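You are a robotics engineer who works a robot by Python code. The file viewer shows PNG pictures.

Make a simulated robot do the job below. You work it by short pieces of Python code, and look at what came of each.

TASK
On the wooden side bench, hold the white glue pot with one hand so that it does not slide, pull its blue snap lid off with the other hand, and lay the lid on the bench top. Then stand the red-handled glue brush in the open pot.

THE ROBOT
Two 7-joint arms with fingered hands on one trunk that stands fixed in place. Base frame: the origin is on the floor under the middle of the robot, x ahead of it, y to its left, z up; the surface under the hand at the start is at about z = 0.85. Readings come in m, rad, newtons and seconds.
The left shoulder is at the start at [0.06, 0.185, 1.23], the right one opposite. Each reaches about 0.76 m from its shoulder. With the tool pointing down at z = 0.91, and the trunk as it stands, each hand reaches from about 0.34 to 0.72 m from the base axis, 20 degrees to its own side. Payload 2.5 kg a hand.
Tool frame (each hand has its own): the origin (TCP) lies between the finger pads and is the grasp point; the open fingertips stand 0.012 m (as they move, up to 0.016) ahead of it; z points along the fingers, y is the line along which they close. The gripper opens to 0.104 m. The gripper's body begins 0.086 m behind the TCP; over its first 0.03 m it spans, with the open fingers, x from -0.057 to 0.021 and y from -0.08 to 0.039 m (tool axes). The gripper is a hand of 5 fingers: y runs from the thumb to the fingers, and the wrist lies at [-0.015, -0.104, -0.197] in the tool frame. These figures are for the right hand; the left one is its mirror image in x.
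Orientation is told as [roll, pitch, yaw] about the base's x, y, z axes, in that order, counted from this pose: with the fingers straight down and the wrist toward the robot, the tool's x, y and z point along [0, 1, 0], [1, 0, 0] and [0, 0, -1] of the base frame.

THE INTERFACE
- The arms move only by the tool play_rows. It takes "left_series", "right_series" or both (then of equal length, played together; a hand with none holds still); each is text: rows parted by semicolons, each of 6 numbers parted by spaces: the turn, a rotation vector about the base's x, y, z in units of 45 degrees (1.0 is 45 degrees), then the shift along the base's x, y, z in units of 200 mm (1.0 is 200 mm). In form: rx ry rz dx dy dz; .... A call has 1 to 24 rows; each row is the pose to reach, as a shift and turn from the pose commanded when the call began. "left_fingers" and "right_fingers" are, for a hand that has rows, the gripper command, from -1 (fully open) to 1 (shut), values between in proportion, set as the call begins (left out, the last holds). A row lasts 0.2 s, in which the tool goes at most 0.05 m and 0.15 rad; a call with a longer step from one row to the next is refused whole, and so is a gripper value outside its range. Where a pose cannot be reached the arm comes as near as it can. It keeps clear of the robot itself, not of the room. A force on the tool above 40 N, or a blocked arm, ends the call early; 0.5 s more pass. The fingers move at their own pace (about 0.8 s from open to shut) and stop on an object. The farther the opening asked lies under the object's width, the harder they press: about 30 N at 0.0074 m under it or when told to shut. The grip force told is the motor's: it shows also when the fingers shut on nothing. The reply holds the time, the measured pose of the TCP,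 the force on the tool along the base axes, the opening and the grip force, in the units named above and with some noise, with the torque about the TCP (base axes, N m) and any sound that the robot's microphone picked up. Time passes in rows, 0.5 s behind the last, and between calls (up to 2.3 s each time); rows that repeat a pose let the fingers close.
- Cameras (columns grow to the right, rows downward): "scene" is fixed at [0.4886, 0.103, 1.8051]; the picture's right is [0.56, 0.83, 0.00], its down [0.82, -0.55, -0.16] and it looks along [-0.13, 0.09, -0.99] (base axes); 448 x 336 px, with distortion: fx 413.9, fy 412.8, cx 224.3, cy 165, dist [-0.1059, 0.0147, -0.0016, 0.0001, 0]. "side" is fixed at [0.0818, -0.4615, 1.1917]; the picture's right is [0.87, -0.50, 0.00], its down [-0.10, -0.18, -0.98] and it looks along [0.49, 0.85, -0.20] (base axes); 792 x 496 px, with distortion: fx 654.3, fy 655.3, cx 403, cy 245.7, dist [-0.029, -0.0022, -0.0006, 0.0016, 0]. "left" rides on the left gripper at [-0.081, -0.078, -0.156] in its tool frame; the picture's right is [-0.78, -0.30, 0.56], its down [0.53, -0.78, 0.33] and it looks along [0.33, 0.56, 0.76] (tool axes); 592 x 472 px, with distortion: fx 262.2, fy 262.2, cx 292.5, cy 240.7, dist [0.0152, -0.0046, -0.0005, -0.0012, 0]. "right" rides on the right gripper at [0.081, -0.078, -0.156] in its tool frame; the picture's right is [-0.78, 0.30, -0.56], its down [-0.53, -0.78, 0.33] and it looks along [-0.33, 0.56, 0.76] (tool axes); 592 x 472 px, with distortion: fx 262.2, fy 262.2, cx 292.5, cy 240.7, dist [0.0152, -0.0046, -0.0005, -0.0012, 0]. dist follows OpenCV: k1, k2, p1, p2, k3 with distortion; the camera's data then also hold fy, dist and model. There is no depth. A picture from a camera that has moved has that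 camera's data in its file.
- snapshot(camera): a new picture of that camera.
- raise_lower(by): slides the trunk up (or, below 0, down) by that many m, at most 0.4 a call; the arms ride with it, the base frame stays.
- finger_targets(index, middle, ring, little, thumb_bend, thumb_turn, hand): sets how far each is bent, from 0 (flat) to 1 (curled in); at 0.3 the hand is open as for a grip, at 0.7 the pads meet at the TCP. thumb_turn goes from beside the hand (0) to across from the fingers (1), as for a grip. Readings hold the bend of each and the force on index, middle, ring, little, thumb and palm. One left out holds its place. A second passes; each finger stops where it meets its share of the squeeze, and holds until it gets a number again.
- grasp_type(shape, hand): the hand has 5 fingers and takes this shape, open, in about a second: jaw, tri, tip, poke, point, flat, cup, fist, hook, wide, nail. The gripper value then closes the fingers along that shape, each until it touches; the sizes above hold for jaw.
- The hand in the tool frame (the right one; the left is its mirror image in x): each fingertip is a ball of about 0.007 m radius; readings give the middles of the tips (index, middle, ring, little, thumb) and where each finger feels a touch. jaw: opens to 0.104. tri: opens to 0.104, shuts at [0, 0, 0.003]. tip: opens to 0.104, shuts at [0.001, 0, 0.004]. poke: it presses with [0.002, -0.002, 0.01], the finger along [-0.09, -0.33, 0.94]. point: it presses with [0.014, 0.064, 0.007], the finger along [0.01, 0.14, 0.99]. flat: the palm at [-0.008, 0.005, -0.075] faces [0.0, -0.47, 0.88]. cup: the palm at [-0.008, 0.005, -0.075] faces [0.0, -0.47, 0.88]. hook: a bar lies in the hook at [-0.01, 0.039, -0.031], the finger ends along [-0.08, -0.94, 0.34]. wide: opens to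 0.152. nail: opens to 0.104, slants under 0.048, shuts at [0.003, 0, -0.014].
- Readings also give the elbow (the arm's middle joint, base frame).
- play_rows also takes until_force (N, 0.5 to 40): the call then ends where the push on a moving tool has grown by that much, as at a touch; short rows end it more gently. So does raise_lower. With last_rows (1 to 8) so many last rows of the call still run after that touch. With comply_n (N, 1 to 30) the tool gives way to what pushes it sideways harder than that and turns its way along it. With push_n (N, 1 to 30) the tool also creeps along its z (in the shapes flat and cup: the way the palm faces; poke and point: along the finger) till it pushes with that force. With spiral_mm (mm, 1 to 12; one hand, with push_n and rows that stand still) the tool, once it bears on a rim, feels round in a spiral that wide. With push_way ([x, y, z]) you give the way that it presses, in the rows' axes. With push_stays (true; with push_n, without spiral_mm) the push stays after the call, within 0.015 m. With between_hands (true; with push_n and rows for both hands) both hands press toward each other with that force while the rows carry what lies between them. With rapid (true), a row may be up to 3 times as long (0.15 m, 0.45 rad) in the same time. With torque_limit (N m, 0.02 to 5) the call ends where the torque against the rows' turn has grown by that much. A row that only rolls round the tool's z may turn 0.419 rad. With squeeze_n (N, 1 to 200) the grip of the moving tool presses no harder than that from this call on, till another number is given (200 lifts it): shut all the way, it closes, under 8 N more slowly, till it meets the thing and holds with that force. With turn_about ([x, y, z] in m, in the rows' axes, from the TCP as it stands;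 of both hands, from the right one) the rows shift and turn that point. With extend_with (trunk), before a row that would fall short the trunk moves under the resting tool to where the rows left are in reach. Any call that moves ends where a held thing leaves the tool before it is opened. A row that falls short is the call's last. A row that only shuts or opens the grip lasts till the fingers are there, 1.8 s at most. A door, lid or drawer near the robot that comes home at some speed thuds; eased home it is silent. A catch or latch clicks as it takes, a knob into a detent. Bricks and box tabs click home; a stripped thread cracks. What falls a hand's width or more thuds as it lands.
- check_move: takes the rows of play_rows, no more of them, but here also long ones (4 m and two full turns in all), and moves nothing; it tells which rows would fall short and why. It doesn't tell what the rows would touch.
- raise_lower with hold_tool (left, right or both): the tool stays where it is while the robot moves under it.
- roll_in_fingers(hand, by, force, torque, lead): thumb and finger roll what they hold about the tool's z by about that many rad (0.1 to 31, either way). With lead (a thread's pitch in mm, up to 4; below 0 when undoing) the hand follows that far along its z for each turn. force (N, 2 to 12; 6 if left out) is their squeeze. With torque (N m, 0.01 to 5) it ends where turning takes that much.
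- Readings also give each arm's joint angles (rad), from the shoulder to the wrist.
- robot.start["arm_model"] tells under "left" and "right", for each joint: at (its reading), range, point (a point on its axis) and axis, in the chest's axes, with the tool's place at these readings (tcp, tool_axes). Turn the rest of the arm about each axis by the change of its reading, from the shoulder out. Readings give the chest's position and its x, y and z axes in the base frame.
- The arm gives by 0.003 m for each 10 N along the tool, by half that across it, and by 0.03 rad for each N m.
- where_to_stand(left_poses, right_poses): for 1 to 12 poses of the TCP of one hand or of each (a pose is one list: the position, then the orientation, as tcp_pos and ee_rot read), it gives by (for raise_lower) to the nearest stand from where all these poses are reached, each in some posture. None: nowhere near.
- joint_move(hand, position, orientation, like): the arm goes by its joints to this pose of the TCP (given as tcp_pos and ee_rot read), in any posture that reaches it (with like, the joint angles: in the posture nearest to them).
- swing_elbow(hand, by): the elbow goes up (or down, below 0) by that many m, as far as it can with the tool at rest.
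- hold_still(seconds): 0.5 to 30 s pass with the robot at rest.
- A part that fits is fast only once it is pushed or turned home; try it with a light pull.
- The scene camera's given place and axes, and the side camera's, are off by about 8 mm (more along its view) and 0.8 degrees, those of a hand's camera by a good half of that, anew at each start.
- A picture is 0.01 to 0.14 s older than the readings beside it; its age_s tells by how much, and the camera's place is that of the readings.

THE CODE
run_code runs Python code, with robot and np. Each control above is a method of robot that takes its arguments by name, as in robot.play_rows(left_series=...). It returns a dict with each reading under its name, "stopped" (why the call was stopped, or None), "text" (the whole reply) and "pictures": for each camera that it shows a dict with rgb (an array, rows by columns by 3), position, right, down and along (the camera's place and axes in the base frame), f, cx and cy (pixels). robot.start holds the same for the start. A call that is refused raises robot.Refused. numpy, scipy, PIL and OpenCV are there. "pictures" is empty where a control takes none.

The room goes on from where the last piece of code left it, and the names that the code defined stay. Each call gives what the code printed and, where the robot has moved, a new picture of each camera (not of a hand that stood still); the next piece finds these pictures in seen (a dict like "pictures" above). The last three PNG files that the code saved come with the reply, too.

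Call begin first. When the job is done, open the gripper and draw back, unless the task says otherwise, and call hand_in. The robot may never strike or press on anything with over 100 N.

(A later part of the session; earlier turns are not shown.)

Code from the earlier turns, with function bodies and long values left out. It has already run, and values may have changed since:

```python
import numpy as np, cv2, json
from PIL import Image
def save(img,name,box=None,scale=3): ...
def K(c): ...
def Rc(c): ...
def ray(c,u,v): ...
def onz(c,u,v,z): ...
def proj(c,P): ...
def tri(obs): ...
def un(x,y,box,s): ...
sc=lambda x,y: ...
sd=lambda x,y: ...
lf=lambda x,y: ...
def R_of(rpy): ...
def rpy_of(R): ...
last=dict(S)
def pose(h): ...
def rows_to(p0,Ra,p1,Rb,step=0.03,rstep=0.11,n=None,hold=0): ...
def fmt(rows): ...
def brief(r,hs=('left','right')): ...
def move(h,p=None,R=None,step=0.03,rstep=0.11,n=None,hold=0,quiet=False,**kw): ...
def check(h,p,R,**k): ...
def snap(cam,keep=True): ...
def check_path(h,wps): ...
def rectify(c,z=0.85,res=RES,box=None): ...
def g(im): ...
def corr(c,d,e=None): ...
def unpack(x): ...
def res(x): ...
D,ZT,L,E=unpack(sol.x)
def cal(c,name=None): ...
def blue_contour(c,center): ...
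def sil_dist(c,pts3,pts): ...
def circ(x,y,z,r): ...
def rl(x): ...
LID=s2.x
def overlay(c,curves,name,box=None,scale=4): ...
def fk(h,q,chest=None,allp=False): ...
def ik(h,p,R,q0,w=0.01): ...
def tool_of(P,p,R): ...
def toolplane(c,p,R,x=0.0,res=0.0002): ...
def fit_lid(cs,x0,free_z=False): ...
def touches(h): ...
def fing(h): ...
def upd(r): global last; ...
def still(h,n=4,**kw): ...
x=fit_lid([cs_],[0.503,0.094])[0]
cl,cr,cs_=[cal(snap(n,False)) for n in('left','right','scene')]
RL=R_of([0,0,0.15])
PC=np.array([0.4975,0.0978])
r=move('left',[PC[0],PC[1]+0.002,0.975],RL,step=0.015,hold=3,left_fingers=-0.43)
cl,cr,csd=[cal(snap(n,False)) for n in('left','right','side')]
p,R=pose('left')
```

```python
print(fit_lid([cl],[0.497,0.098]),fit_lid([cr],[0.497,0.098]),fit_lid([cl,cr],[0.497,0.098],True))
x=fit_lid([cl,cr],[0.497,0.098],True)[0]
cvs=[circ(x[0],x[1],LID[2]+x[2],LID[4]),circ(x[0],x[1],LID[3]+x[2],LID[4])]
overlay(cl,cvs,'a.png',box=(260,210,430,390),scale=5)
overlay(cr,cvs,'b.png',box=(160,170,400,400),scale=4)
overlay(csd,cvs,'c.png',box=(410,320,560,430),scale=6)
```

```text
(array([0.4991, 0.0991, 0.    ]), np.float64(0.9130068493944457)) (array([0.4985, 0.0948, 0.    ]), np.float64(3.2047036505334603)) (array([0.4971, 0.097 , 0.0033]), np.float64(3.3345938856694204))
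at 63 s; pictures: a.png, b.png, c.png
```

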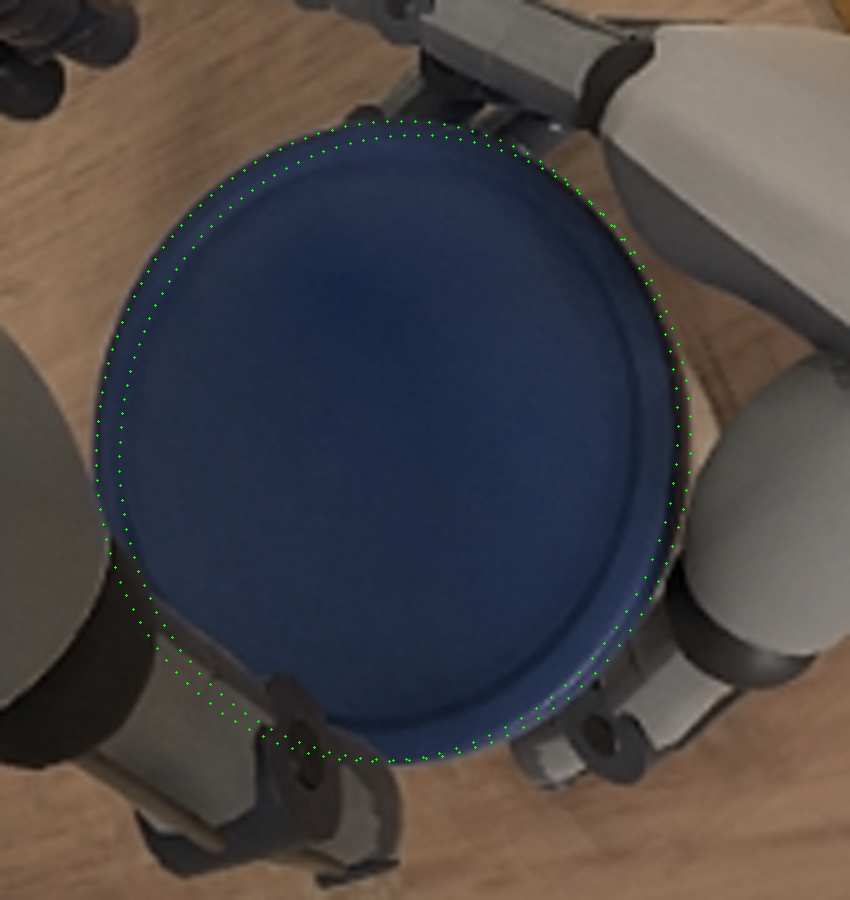

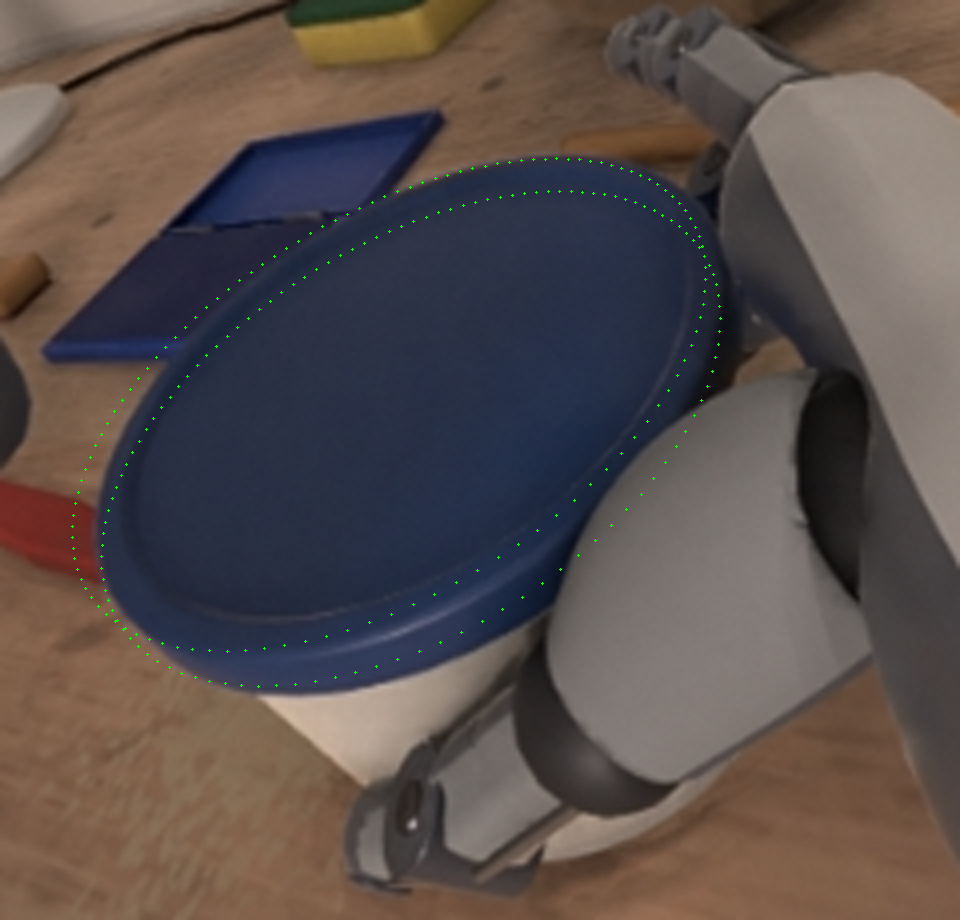

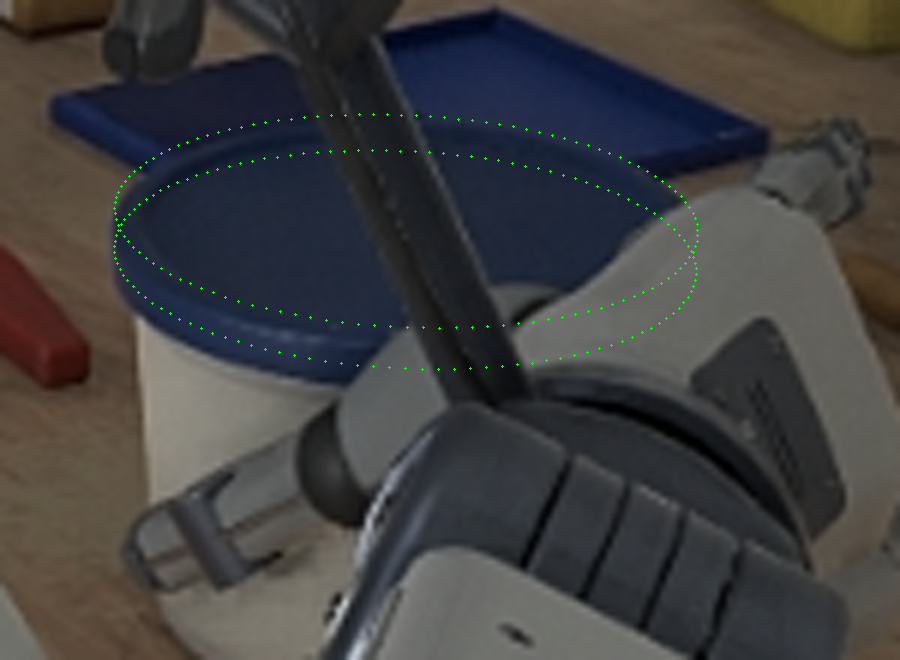

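```python
r=still('left',2,left_fingers=-0.70)
r=move('left',[0.4980,0.099,0.945],RL,step=0.006,until_force=3)
r=move('left',[0.4980,0.099,0.9215],RL,step=0.004,until_force=2.5)
fing('left');fing('right')
cl,cr,csd=[cal(snap(n,False)) for n in('left','right','side')]
save(csd['rgb'],'a.png',box=(400,200,580,430),scale=4)
save(cr['rgb'],'b.png',box=(120,80,400,400),scale=3)
```

```text
t 63.9 stopped: None
  left p [0.4991, 0.1004, 0.9743] rpy [-0.003, 0.001, 0.151] F [-0.2, 0.0, 0.3] T [-0.01, 0.01, -0.02] gap 0.129 grip 0.1 ff [0.0, 0.0, 0.0, 0.0, 0.0, 0.0]
t 65.5 stopped: None
  left p [0.498, 0.1002, 0.9448] rpy [0.001, 0.0, 0.145] F [-1.1, -0.1, 0.5] T [-0.01, 0.0, 0.02] gap 0.129 grip 0.0 ff [0.0, 0.1, 0.1, 0.0, 0.0, 0.0]
t 67.2 stopped: None
  left p [0.4977, 0.0989, 0.92] rpy [0.002, 0.002, 0.151] F [-0.3, 0.1, 0.8] T [-0.06, 0.01, 0.02] gap 0.129 grip 0.0 ff [0.1, 0.0, 0.1, 0.0, 0.0, 0.0]
left bend [0.23, 0.23, 0.22, 0.15, 0.0, 1.0] ff [0.1, 0.0, 0.1, 0.0, 0.0, 0.0] grip 0.0
 tips [[0.5691, 0.104, 0.9247], [0.5678, 0.1212, 0.9229], [0.5645, 0.1373, 0.9273], [0.5583, 0.152, 0.9476], [0.4266, 0.0885, 0.9254]]
right bend [0.05, 0.4, 0.45, 0.16, 0.38, 0.99] ff [0.0, 7.7, 8.0, 0.0, 15.9, 0.1] grip 15.8
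 tips [[0.5901, 0.0867, 0.9263], [0.5521, 0.0973, 0.8881], [0.549, 0.0871, 0.8718], [0.5761, 0.0525, 0.8738], [0.4461, 0.0958, 0.8747]]
 touch [None, [0.5465, 0.0966, 0.889], [0.544, 0.0872, 0.8721], None, [0.4505, 0.0972, 0.8764]]
at 67 s; pictures: scene, left, side, a.png, b.png
```

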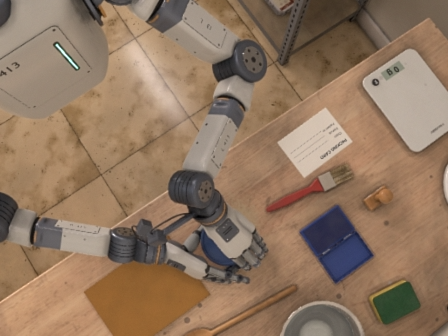

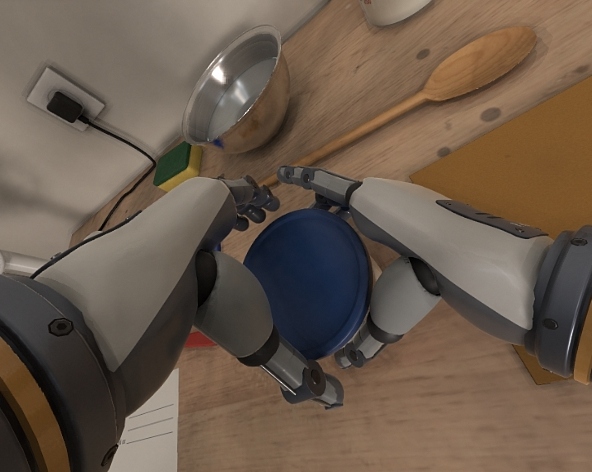

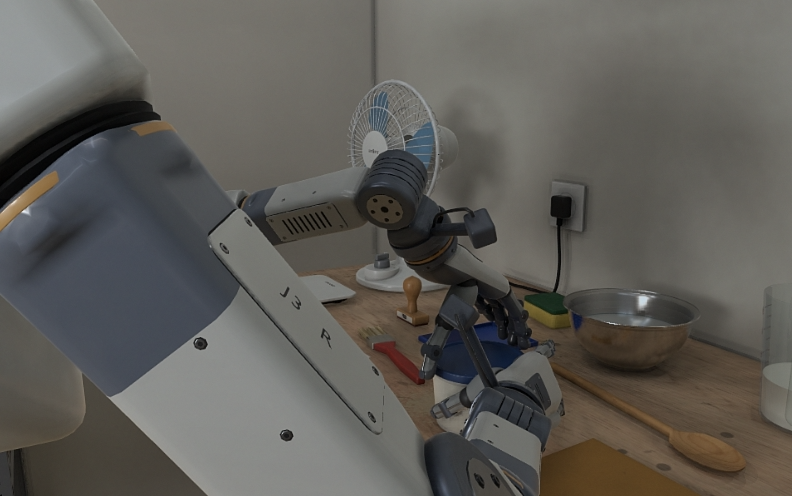

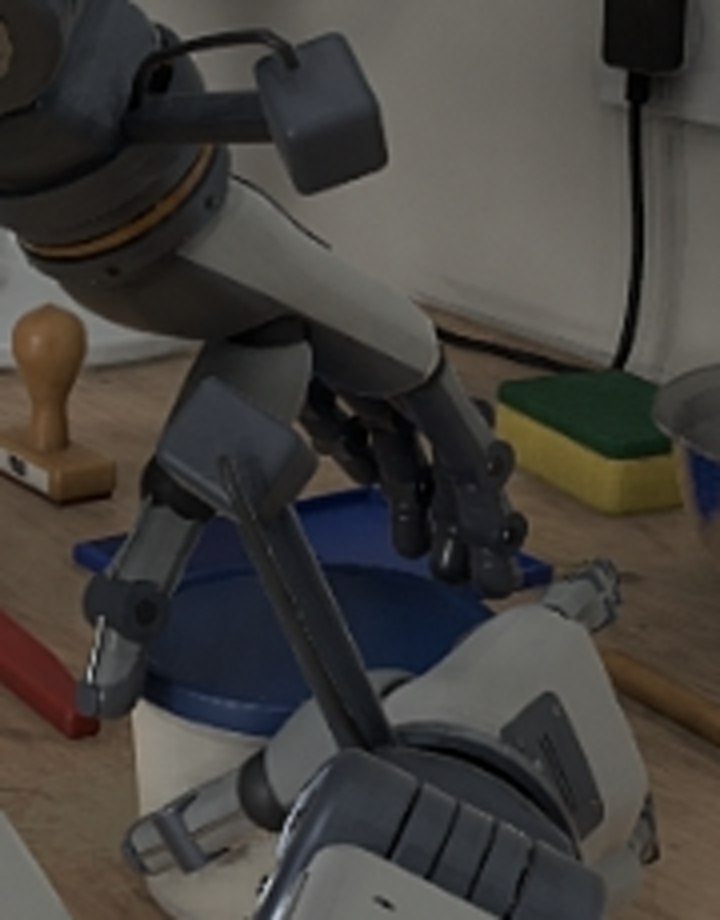

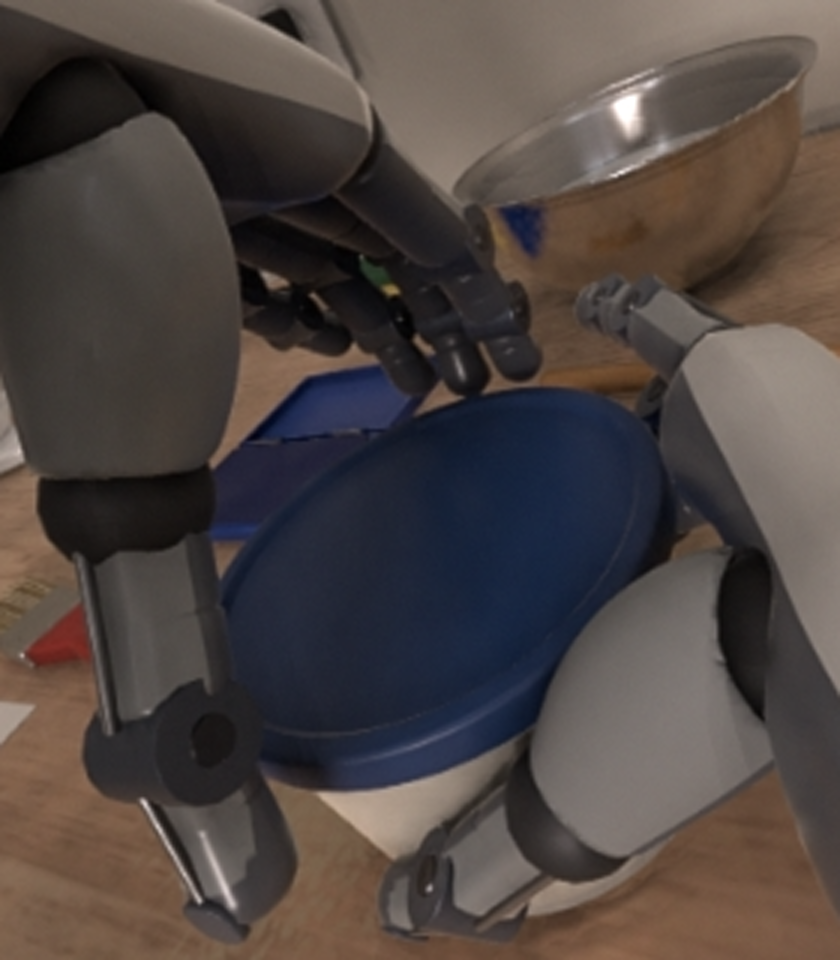

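```python
r=still('left',7,left_fingers=-0.1,squeeze_n=10);fing('left');brief(r,('right',));fing('right')
cl,cr,csd=[cal(snap(n,False)) for n in('left','right','side')]
save(cr['rgb'],'b.png',box=(120,80,400,400),scale=3)
```

```text
t 69.4 stopped: None
  left p [0.4978, 0.0986, 0.9232] rpy [0.0, 0.001, 0.154] F [-0.6, 0.2, 2.3] T [-0.04, 0.13, -0.03] gap 0.1041 grip 10.0 ff [6.6, 2.3, 0.0, 0.1, 10.0, 0.1]
left bend [0.3, 0.3, 0.34, 0.35, 0.22, 0.97] ff [6.6, 2.3, 0.0, 0.1, 10.0, 0.1] grip 10.0
 tips [[0.5579, 0.1021, 0.9221], [0.5544, 0.1186, 0.9196], [0.548, 0.1338, 0.923], [0.5437, 0.1496, 0.9401], [0.4367, 0.0888, 0.9226]]
 touch [[0.5525, 0.0997, 0.9278], [0.5493, 0.1164, 0.9191], None, None, [0.444, 0.0907, 0.9258]]
t 69.4 stopped: None
  right p [0.5042, 0.098, 0.8911] rpy [1.103, -0.193, 0.002] F [-1.0, 0.2, 3.8] T [0.04, 0.37, -0.08] gap 0.1379 grip 15.2 ff [0.1, 7.5, 8.0, 0.1, 15.3, 0.0]
right bend [0.05, 0.4, 0.45, 0.16, 0.38, 1.0] ff [0.1, 7.5, 8.0, 0.1, 15.3, 0.0] grip 15.2
 tips [[0.5901, 0.0866, 0.9264], [0.5521, 0.0972, 0.8882], [0.549, 0.0869, 0.8718], [0.5761, 0.0524, 0.874], [0.4466, 0.0957, 0.8749]]
 touch [None, [0.5462, 0.0975, 0.888], [0.5442, 0.0871, 0.8733], None, [0.4514, 0.0964, 0.8752]]
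at 69 s; pictures: scene, left, side, b.png
```

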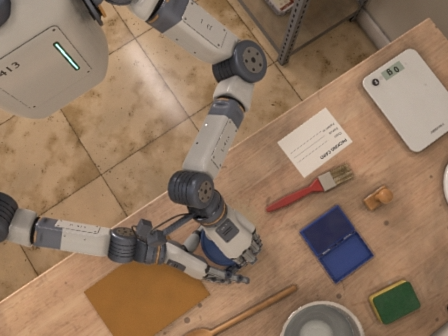

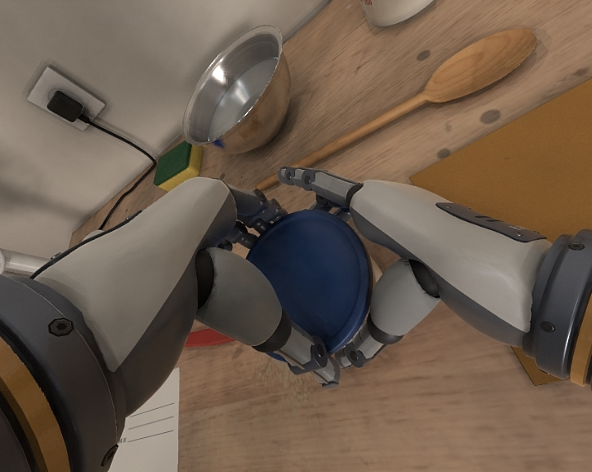

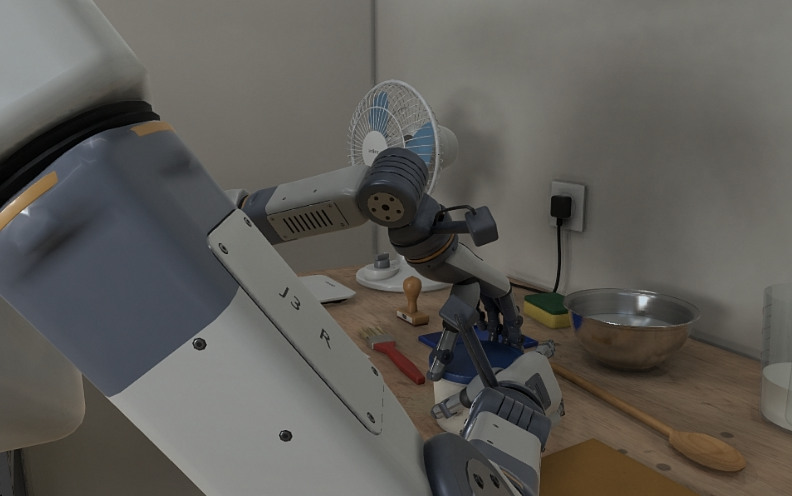

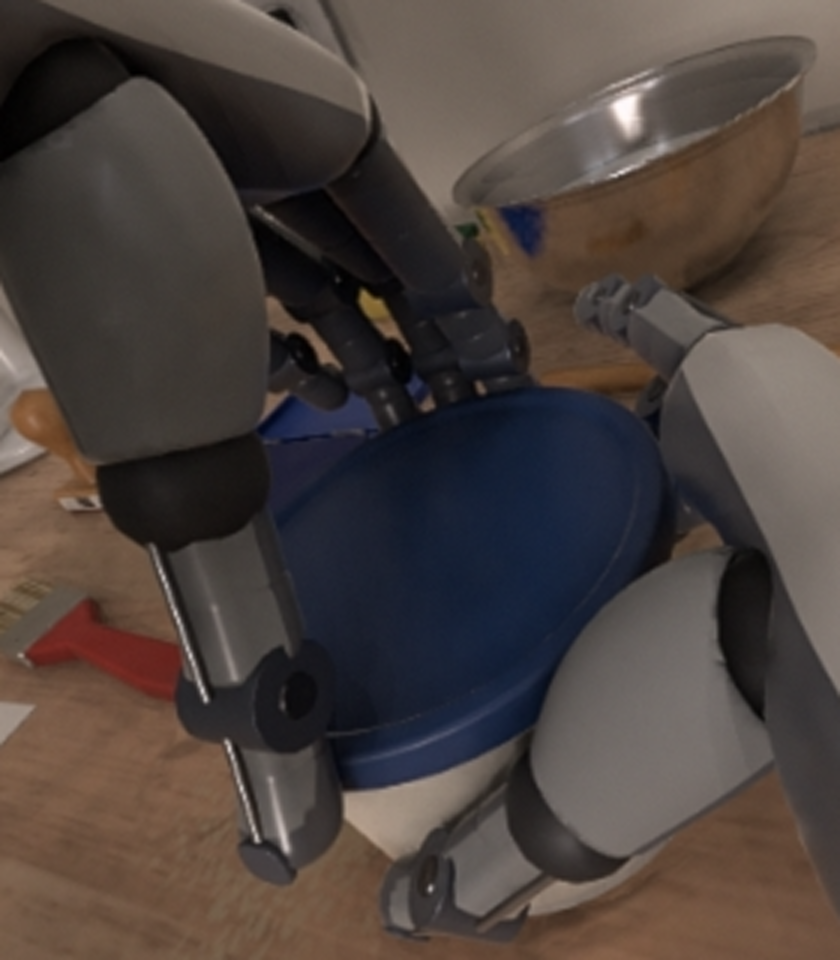

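```python
def rel(h,d=(0,0,0),rv=(0,0,0),n=1,hold=0,quiet=False,**kw):
    rows=[np.r_[np.array(rv)*(i/n)/(np.pi/4),np.array(d)*(i/n)/0.2] for i in range(1,n+1)]; rows+=[rows[-1]]*hold
    r=upd(robot.play_rows(**{h+'_series':fmt(rows)},**kw))
    if not quiet: brief(r)
    for k in r:
        if 'sound' in k or 'heard' in k or 'micro' in k: print(k,r[k])
    return r
r=rel('right',(0,0,-0.002),n=2,hold=2);fing('right')
r=rel('left',n=1,hold=5,left_fingers=-0.05,squeeze_n=30);fing('left');fing('right')
```

```text
t 70.3 stopped: None
  left p [0.4978, 0.0986, 0.9231] rpy [0.0, 0.003, 0.154] F [-0.2, -0.1, 3.4] T [-0.02, 0.16, 0.0] gap 0.1041 grip 9.9 ff [6.8, 2.4, 0.0, 0.1, 10.0, 0.0]
  right p [0.5041, 0.0978, 0.8908] rpy [1.106, -0.192, 0.001] F [-1.9, 0.5, 5.1] T [-0.02, 0.42, -0.05] gap 0.1379 grip 15.3 ff [0.1, 7.7, 7.8, 0.0, 14.7, 0.1]
right bend [0.05, 0.4, 0.45, 0.16, 0.38, 1.0] ff [0.1, 7.7, 7.8, 0.0, 14.7, 0.1] grip 15.3
 tips [[0.59, 0.0863, 0.926], [0.552, 0.0969, 0.8878], [0.5489, 0.0867, 0.8715], [0.576, 0.0522, 0.8735], [0.4465, 0.0955, 0.8747]]
 touch [None, [0.5465, 0.0971, 0.8882], [0.5444, 0.0863, 0.8726], None, [0.4523, 0.0965, 0.8759]]
t 71.7 stopped: None
  left p [0.4976, 0.0971, 0.9233] rpy [0.0, 0.01, 0.154] F [-2.3, 0.1, 4.4] T [-0.03, 0.28, 0.02] gap 0.1057 grip 29.3 ff [17.7, 8.9, 0.1, 0.1, 29.2, 0.1]
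  right p [0.5042, 0.0977, 0.8906] rpy [1.106, -0.192, 0.001] F [0.4, 0.9, 4.7] T [-0.01, 0.4, -0.05] gap 0.1376 grip 15.3 ff [0.1, 7.9, 8.0, 0.0, 14.6, 0.1]
left bend [0.3, 0.3, 0.34, 0.35, 0.3, 0.97] ff [17.7, 8.9, 0.1, 0.1, 29.2, 0.1] grip 29.3
 tips [[0.5577, 0.1006, 0.9217], [0.5536, 0.1169, 0.92], [0.5478, 0.1323, 0.9227], [0.5437, 0.1482, 0.9398], [0.4392, 0.0877, 0.9223]]
 touch [[0.5527, 0.0988, 0.9282], [0.5507, 0.1158, 0.9184], None, None, [0.4453, 0.0891, 0.9259]]
right bend [0.05, 0.4, 0.45, 0.16, 0.38, 1.0] ff [0.1, 7.9, 8.0, 0.0, 14.6, 0.1] grip 15.3
 tips [[0.5901, 0.0862, 0.9258], [0.5521, 0.0968, 0.8876], [0.549, 0.0866, 0.8713], [0.5761, 0.0521, 0.8733], [0.4466, 0.0954, 0.8745]]
 touch [None, [0.5478, 0.0969, 0.8875], [0.5441, 0.0872, 0.8722], None, [0.4516, 0.0957, 0.8752]]
at 72 s; pictures: scene, side
```

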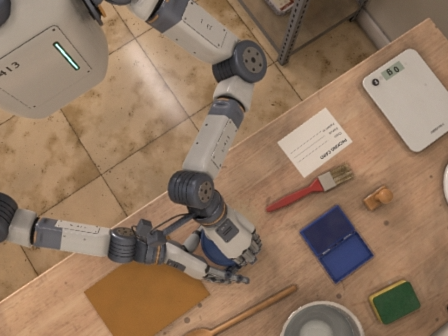

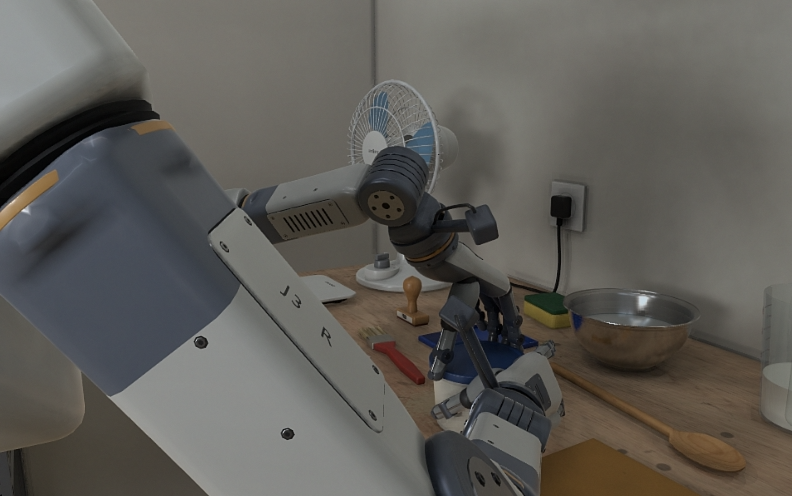

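```python
r=rel('right',(0,0,-0.003),n=2,hold=2);fing('right')
for i in range(3):
    r=rel('left',(0,0,0.002),n=1,hold=1);fing('left')
fing('right')
cl,cr,csd=[cal(snap(n,False)) for n in('left','right','side')]
save(cr['rgb'],'b.png',box=(120,80,400,400),scale=3)
```

```text
t 72.8 stopped: None
  left p [0.4977, 0.0972, 0.9232] rpy [0.0, 0.011, 0.154] F [-1.0, -0.3, 4.7] T [-0.05, 0.35, 0.04] gap 0.1057 grip 29.8 ff [18.1, 9.1, 0.0, 0.1, 28.6, 0.0]
  right p [0.5047, 0.0965, 0.8897] rpy [1.108, -0.195, 0.003] F [-0.6, -0.5, 7.9] T [-0.05, 0.36, 0.01] gap 0.1376 grip 15.1 ff [0.0, 7.3, 7.3, 0.1, 14.8, 0.0]
right bend [0.05, 0.4, 0.45, 0.16, 0.38, 1.0] ff [0.0, 7.3, 7.3, 0.1, 14.8, 0.0] grip 15.1
 tips [[0.5905, 0.0851, 0.9251], [0.5526, 0.0966, 0.8864], [0.5489, 0.0847, 0.8719], [0.5767, 0.0511, 0.8725], [0.4472, 0.0941, 0.8734]]
 touch [None, [0.5481, 0.0957, 0.8872], [0.5452, 0.0855, 0.8712], None, [0.4528, 0.0946, 0.8744]]
t 73.5 stopped: None
  left p [0.498, 0.0975, 0.9237] rpy [0.001, 0.011, 0.156] F [-1.6, -0.2, 0.6] T [-0.03, 0.31, 0.1] gap 0.1057 grip 30.0 ff [17.6, 8.1, 0.1, 0.0, 27.6, 0.0]
  right p [0.5048, 0.0963, 0.8896] rpy [1.108, -0.195, 0.001] F [-2.6, -0.5, 7.6] T [-0.03, 0.35, -0.06] gap 0.1376 grip 15.3 ff [0.0, 7.2, 7.1, 0.0, 14.9, 0.1]
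left bend [0.3, 0.3, 0.33, 0.35, 0.3, 0.97] ff [17.6, 8.1, 0.1, 0.0, 27.6, 0.0] grip 30.0
 tips [[0.5583, 0.0999, 0.9203], [0.5539, 0.1174, 0.9204], [0.5481, 0.1328, 0.923], [0.544, 0.1487, 0.9402], [0.4397, 0.088, 0.9227]]
 touch [[0.5544, 0.0994, 0.9268], [0.5505, 0.1155, 0.9189], None, None, [0.4453, 0.0892, 0.9258]]
t 74.1 stopped: None
  left p [0.4962, 0.0983, 0.9259] rpy [0.001, 0.01, 0.156] F [-0.9, -0.3, -1.7] T [-0.08, 0.27, 0.08] gap 0.1057 grip 30.0 ff [17.5, 8.0, 0.1, 0.0, 26.4, 0.0]
  right p [0.5048, 0.0964, 0.8898] rpy [1.11, -0.198, 0.001] F [-1.7, -0.4, 8.8] T [-0.03, 0.29, -0.06] gap 0.1377 grip 14.9 ff [0.1, 7.1, 7.1, 0.1, 15.1, 0.1]
left bend [0.3, 0.3, 0.33, 0.35, 0.3, 0.97] ff [17.5, 8.0, 0.1, 0.0, 26.4, 0.0] grip 30.0
 tips [[0.5565, 0.1007, 0.9226], [0.5524, 0.1187, 0.9212], [0.5463, 0.1336, 0.9253], [0.5422, 0.1494, 0.9424], [0.4379, 0.0888, 0.9249]]
 touch [[0.5517, 0.1001, 0.9293], [0.5494, 0.1167, 0.9219], None, None, [0.4447, 0.0895, 0.9272]]
t 74.6 stopped: None
  left p [0.4965, 0.0994, 0.9249] rpy [0.002, 0.006, 0.156] F [0.8, -0.3, -5.5] T [-0.06, 0.21, 0.06] gap 0.1056 grip 30.1 ff [18.1, 8.2, 0.0, 0.0, 24.4, 0.0]
  right p [0.5052, 0.0966, 0.8901] rpy [1.109, -0.2, -0.001] F [-3.2, -0.2, 9.4] T [-0.04, 0.22, -0.05] gap 0.1377 grip 15.2 ff [0.0, 6.6, 7.2, 0.0, 15.6, 0.0]
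left bend [0.3, 0.3, 0.33, 0.35, 0.3, 0.97] ff [18.1, 8.2, 0.0, 0.0, 24.4, 0.0] grip 30.1
 tips [[0.5571, 0.1027, 0.9225], [0.5527, 0.1198, 0.9205], [0.5466, 0.1347, 0.9245], [0.5424, 0.1505, 0.9417], [0.4382, 0.0899, 0.9237]]
 touch [[0.5525, 0.1014, 0.929], [0.5494, 0.1176, 0.9203], None, None, [0.4432, 0.0907, 0.9246]]
right bend [0.05, 0.4, 0.45, 0.16, 0.38, 1.0] ff [0.0, 6.6, 7.2, 0.0, 15.6, 0.0] grip 15.2
 tips [[0.5908, 0.0849, 0.9259], [0.5532, 0.0965, 0.8871], [0.5495, 0.0846, 0.8725], [0.5771, 0.0509, 0.8733], [0.4477, 0.0945, 0.8735]]
 touch [None, [0.5472, 0.0958, 0.8886], [0.5453, 0.0865, 0.8729], None, [0.4535, 0.0951, 0.8735]]
at 75 s; pictures: scene, side, b.png
```

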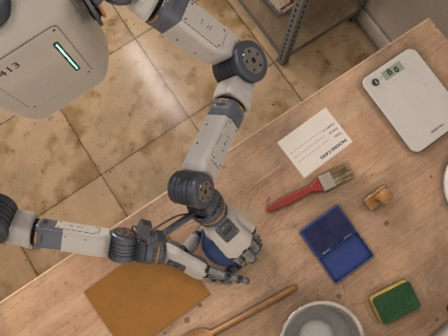

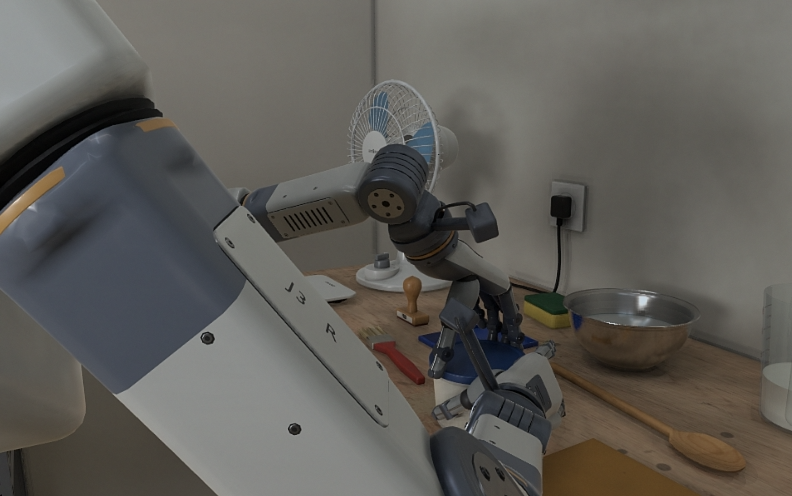

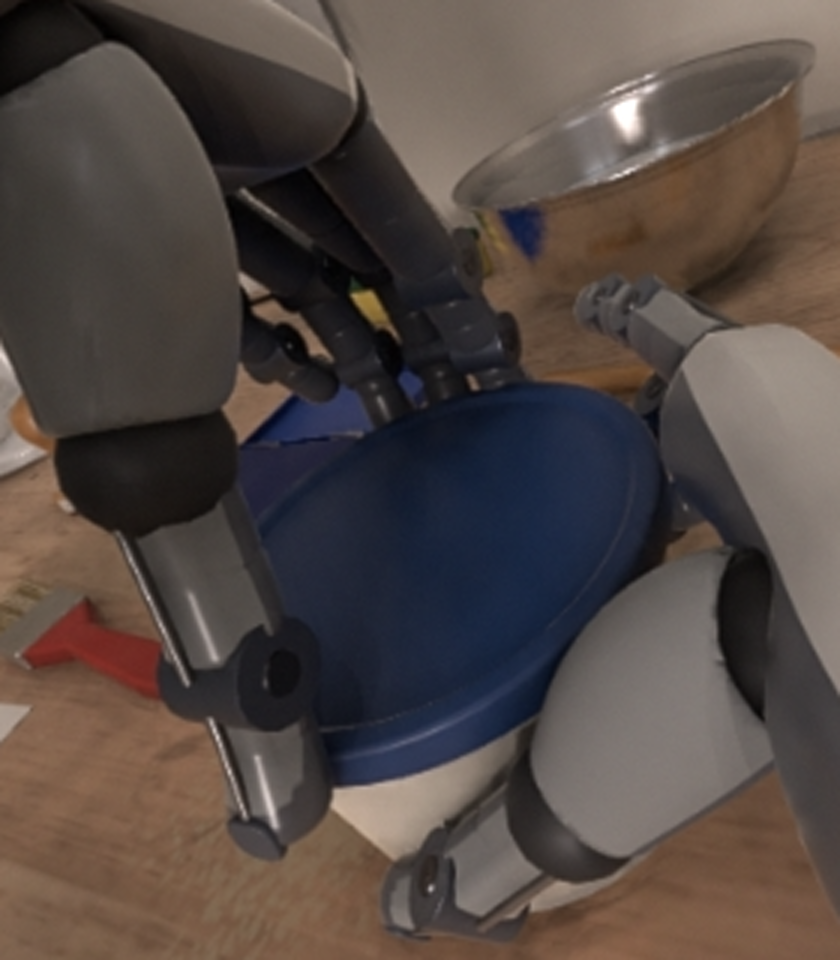

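```python
def both(dl,dr,rvl=(0,0,0),n=1,hold=1):
    L=[np.r_[np.array(rvl)*(i/n)/(np.pi/4),np.array(dl)*(i/n)/0.2] for i in range(1,n+1)];L+=[L[-1]]*hold
    Rr=[np.r_[0,0,0,np.array(dr)*(i/n)/0.2] for i in range(1,n+1)];Rr+=[Rr[-1]]*hold
    r=upd(robot.play_rows(left_series=fmt(L),right_series=fmt(Rr))); brief(r)
    known=('left','right','time_s','text','stopped','pictures','trunk','chest')
    for k in r:
        if not k.startswith(known): print('!!',k,r[k])
    return r
prev=last['left_contact_force'][2]
for i in range(3):
    r=both((0,0,0.002),(0,0,-0.002));fing('left')
    f=r['left_contact_force'][2]
    if f>prev+1.5 or r['stopped']: break
    prev=f
fing('right')
cl,cr,csd=[cal(snap(n,False)) for n in('left','right','side')]
save(cr['rgb'],'b.png',box=(120,80,400,400),scale=3)
```

```text
t 76.0 stopped: None
  left p [0.4988, 0.0981, 0.9292] rpy [0.0, -0.001, 0.154] F [0.1, -0.1, 1.0] T [0.0, 0.02, 0.01] gap 0.104 grip 29.7 ff [18.1, 8.5, 0.0, 0.1, 25.0, 0.0]
  right p [0.5055, 0.0961, 0.8874] rpy [1.107, -0.195, 0.002] F [0.4, -0.8, 8.2] T [-0.04, 0.35, 0.03] gap 0.1371 grip 14.8 ff [0.1, 7.6, 7.3, 0.0, 14.2, 0.1]
!! heard pop
left bend [0.3, 0.3, 0.33, 0.35, 0.3, 0.97] ff [18.1, 8.5, 0.0, 0.1, 25.0, 0.0] grip 29.7
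 tips [[0.5594, 0.1012, 0.9273], [0.5551, 0.1184, 0.9252], [0.549, 0.1333, 0.9292], [0.5447, 0.1491, 0.9463], [0.4404, 0.0887, 0.9275]]
 touch [[0.5528, 0.0991, 0.9336], [0.5519, 0.1158, 0.9252], None, None, [0.4451, 0.0895, 0.9282]]
right bend [0.05, 0.39, 0.45, 0.16, 0.38, 1.0] ff [0.1, 7.6, 7.3, 0.0, 14.2, 0.1] grip 14.8
 tips [[0.5913, 0.0846, 0.9228], [0.5534, 0.0961, 0.8841], [0.5497, 0.0842, 0.8696], [0.5775, 0.0506, 0.8703], [0.4487, 0.0927, 0.8707]]
 touch [None, [0.5488, 0.0956, 0.8851], [0.5463, 0.0855, 0.8687], None, [0.453, 0.0944, 0.8715]]
at 76 s; pictures: scene, left, side, b.png
```

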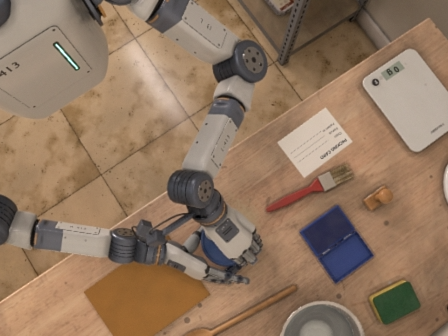

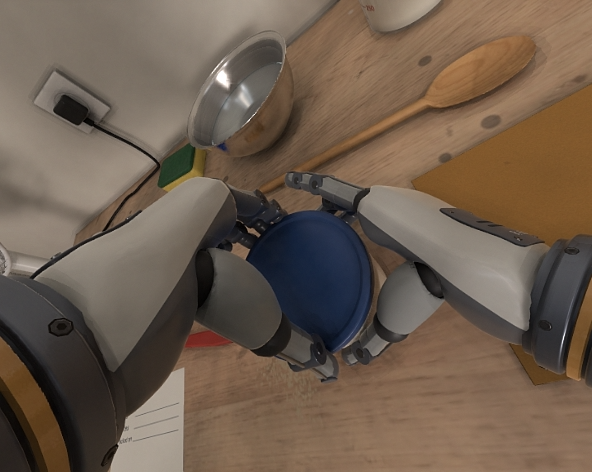

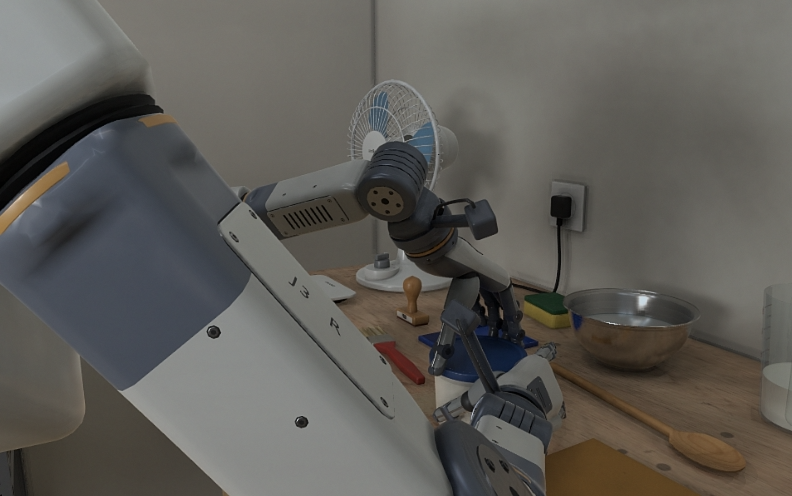

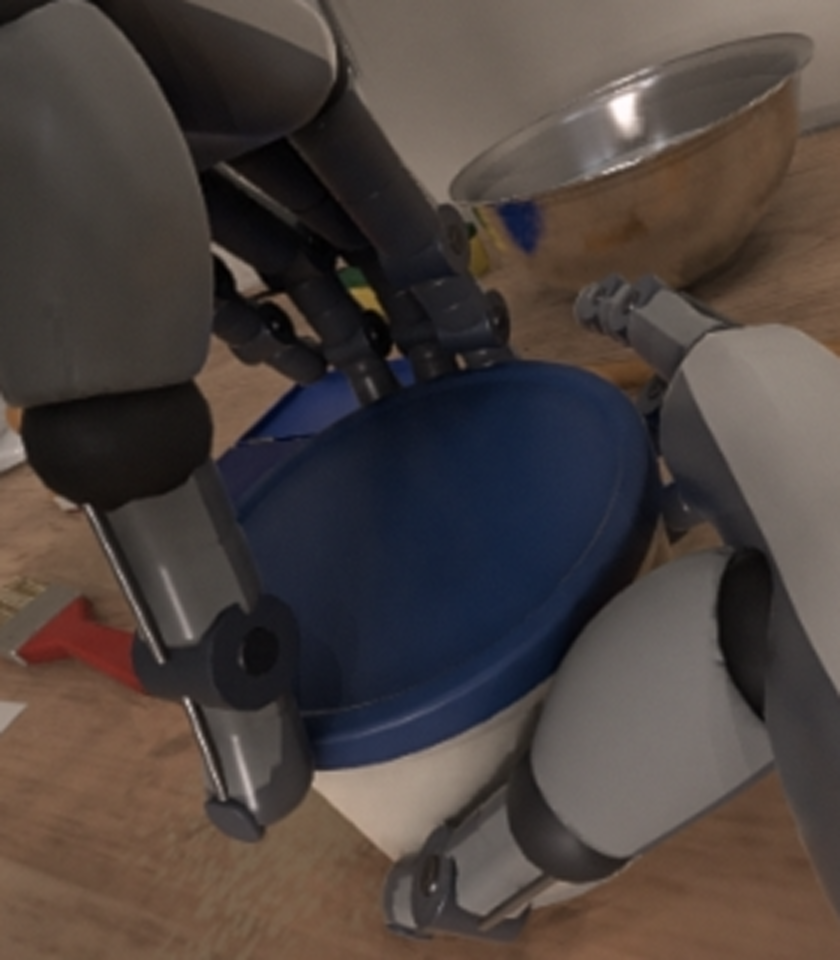

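```python
r=rel('left',(0,0,0.012),n=4,until_force=5);fing('left')
r=rel('left',(0,0.004,0.035),n=6,hold=1);fing('left');fing('right')
cl,cr,csd=[cal(snap(n,False)) for n in('left','right','side')]
save(cr['rgb'],'b.png',box=(100,50,400,400),scale=3)
save(csd['rgb'],'a.png',box=(400,250,580,430),scale=5)
```

```text
t 77.3 stopped: None
  left p [0.4981, 0.0987, 0.9407] rpy [0.0, -0.001, 0.154] F [-0.8, -0.1, -0.9] T [0.04, -0.02, -0.02] gap 0.1046 grip 30.2 ff [18.2, 8.5, 0.0, 0.0, 24.8, 0.0]
  right p [0.5055, 0.0961, 0.8874] rpy [1.107, -0.195, 0.002] F [-0.3, -0.1, 7.7] T [-0.02, 0.34, 0.01] gap 0.1371 grip 14.5 ff [0.0, 7.6, 7.1, 0.1, 14.3, 0.1]
left bend [0.3, 0.3, 0.33, 0.35, 0.3, 0.97] ff [18.2, 8.5, 0.0, 0.0, 24.8, 0.0] grip 30.2
 tips [[0.5587, 0.1018, 0.9388], [0.5544, 0.119, 0.9367], [0.5483, 0.1339, 0.9407], [0.544, 0.1497, 0.9578], [0.4397, 0.0893, 0.939]]
 touch [[0.5525, 0.1015, 0.9453], [0.5499, 0.1168, 0.9365], None, None, [0.445, 0.0908, 0.9394]]
t 79.0 stopped: stopped in row 7 (left hand): the held thing left the tool; the commanded pose is now the measured one
  left p [0.4971, 0.1024, 0.9696] rpy [0.0, -0.001, 0.154] F [-1.2, 0.7, 0.3] T [-0.03, -0.01, -0.02] gap 0.0791 grip 0.1 ff [0.0, 0.0, 0.0, 0.0, 0.1, 0.0]
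  right p [0.505, 0.0972, 0.8892] rpy [1.113, -0.189, 0.0] F [-0.4, 1.0, 3.1] T [-0.02, 0.26, -0.06] gap 0.1372 grip 16.4 ff [0.0, 7.8, 8.2, 0.0, 15.9, 0.0]
left bend [0.4, 0.39, 0.4, 0.4, 0.41, 0.99] ff [0.0, 0.0, 0.0, 0.0, 0.1, 0.0] grip 0.1
 tips [[0.5435, 0.1038, 0.9656], [0.5418, 0.1208, 0.966], [0.5391, 0.137, 0.9701], [0.5376, 0.1519, 0.9846], [0.4505, 0.095, 0.9669]]
right bend [0.05, 0.39, 0.45, 0.16, 0.38, 1.0] ff [0.0, 7.8, 8.2, 0.0, 15.9, 0.0] grip 16.4
 tips [[0.591, 0.0855, 0.924], [0.5525, 0.0964, 0.8858], [0.5491, 0.0854, 0.8711], [0.5768, 0.0517, 0.8714], [0.4486, 0.0938, 0.8715]]
 touch [None, [0.5484, 0.0976, 0.8869], [0.5455, 0.0863, 0.8702], None, [0.4537, 0.095, 0.8718]]
at 79 s; pictures: scene, left, side, b.png, a.png
```

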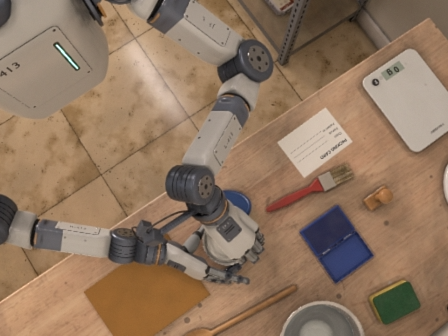

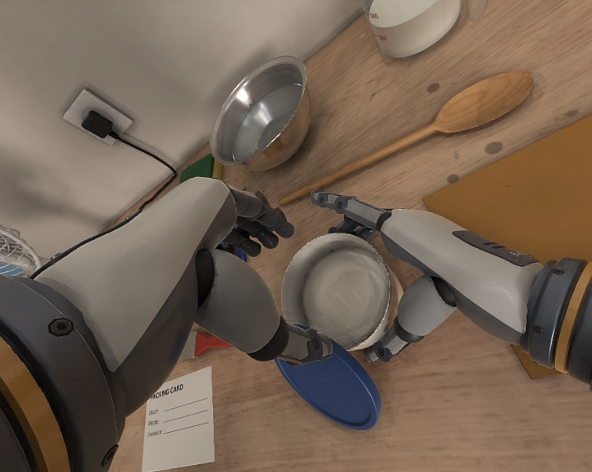

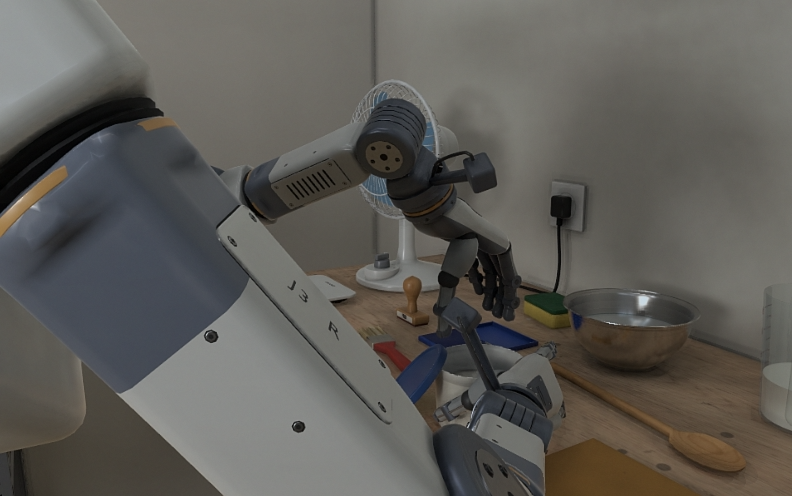

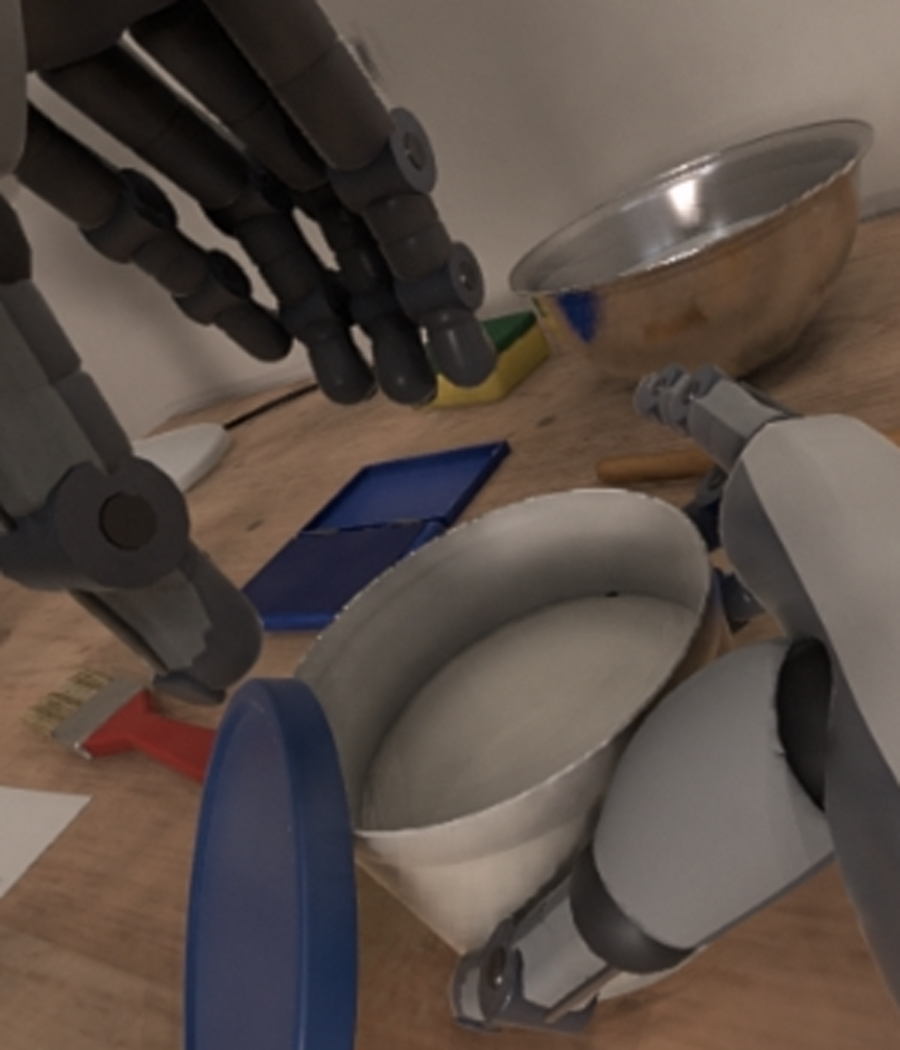

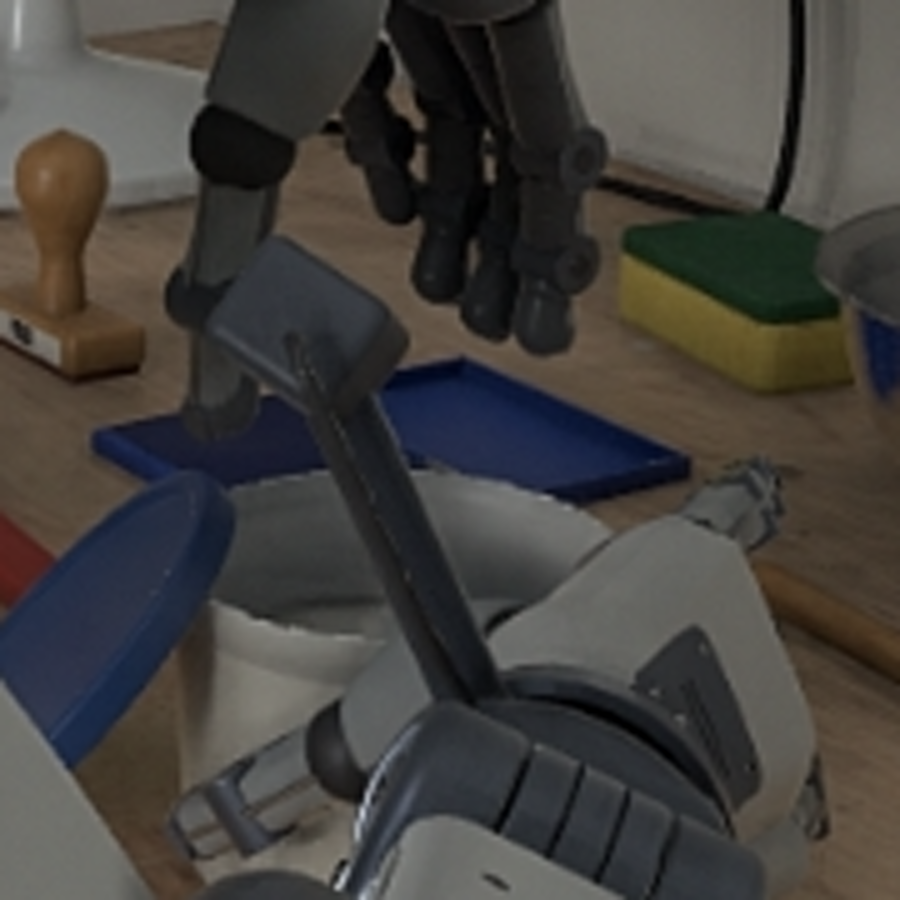

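```python
print(r['text'][-600:])
A_cl,A_cr,A_sd=cl,cr,csd
r=move('left',[0.47,0.25,1.03],R_of([-0.2,0,-0.2]),step=0.025,hold=1,left_fingers=-0.75)
B_cl,B_sc,B_sd,B_cr=[cal(snap(n,False)) for n in('left','scene','side','right')]
save(B_sc['rgb'],'a.png',box=(160,160,300,300),scale=7)
```

```text
0.0479, 0.0672, -0.0271], [-0.0076, -0.0587, -0.0001]]
right_touch: [-, [-0.0092, 0.0422, 0.005], [-0.0284, 0.0362, 0.0018], -, [-0.0077, -0.0537, 0.0013]]
right_joint angles: [0.59, 0.353, -1.127, 1.286, -2.058, -0.003, -2.389]
right_elbow: [0.2127, -0.2609, 1.018]
left joints allow a turn about the tool's z of: [2.443, -2.094]
trunk travel left (down, up): [-0.625, 0.315]
chest position: [-0.0006, -0.0004, 1.2294]
chest axes: [[1.0, 0.0, 0.0003], [0.0, 1.0, 0.0001], [-0.0003, -0.0001, 1.0]]
stopped in row 7 (left hand): the held thing left the tool; the commanded pose is now the measured one
t 81.6 stopped: None
  left p [0.4717, 0.2481, 1.0314] rpy [-0.195, 0.0, -0.198] F [-0.3, -0.6, 0.1] T [0.0, 0.0, 0.01] gap 0.1323 grip 0.2 ff [0.0, 0.0, 0.0, 0.0, 0.0, 0.0]
at 82 s; pictures: scene, left, side, a.png
```

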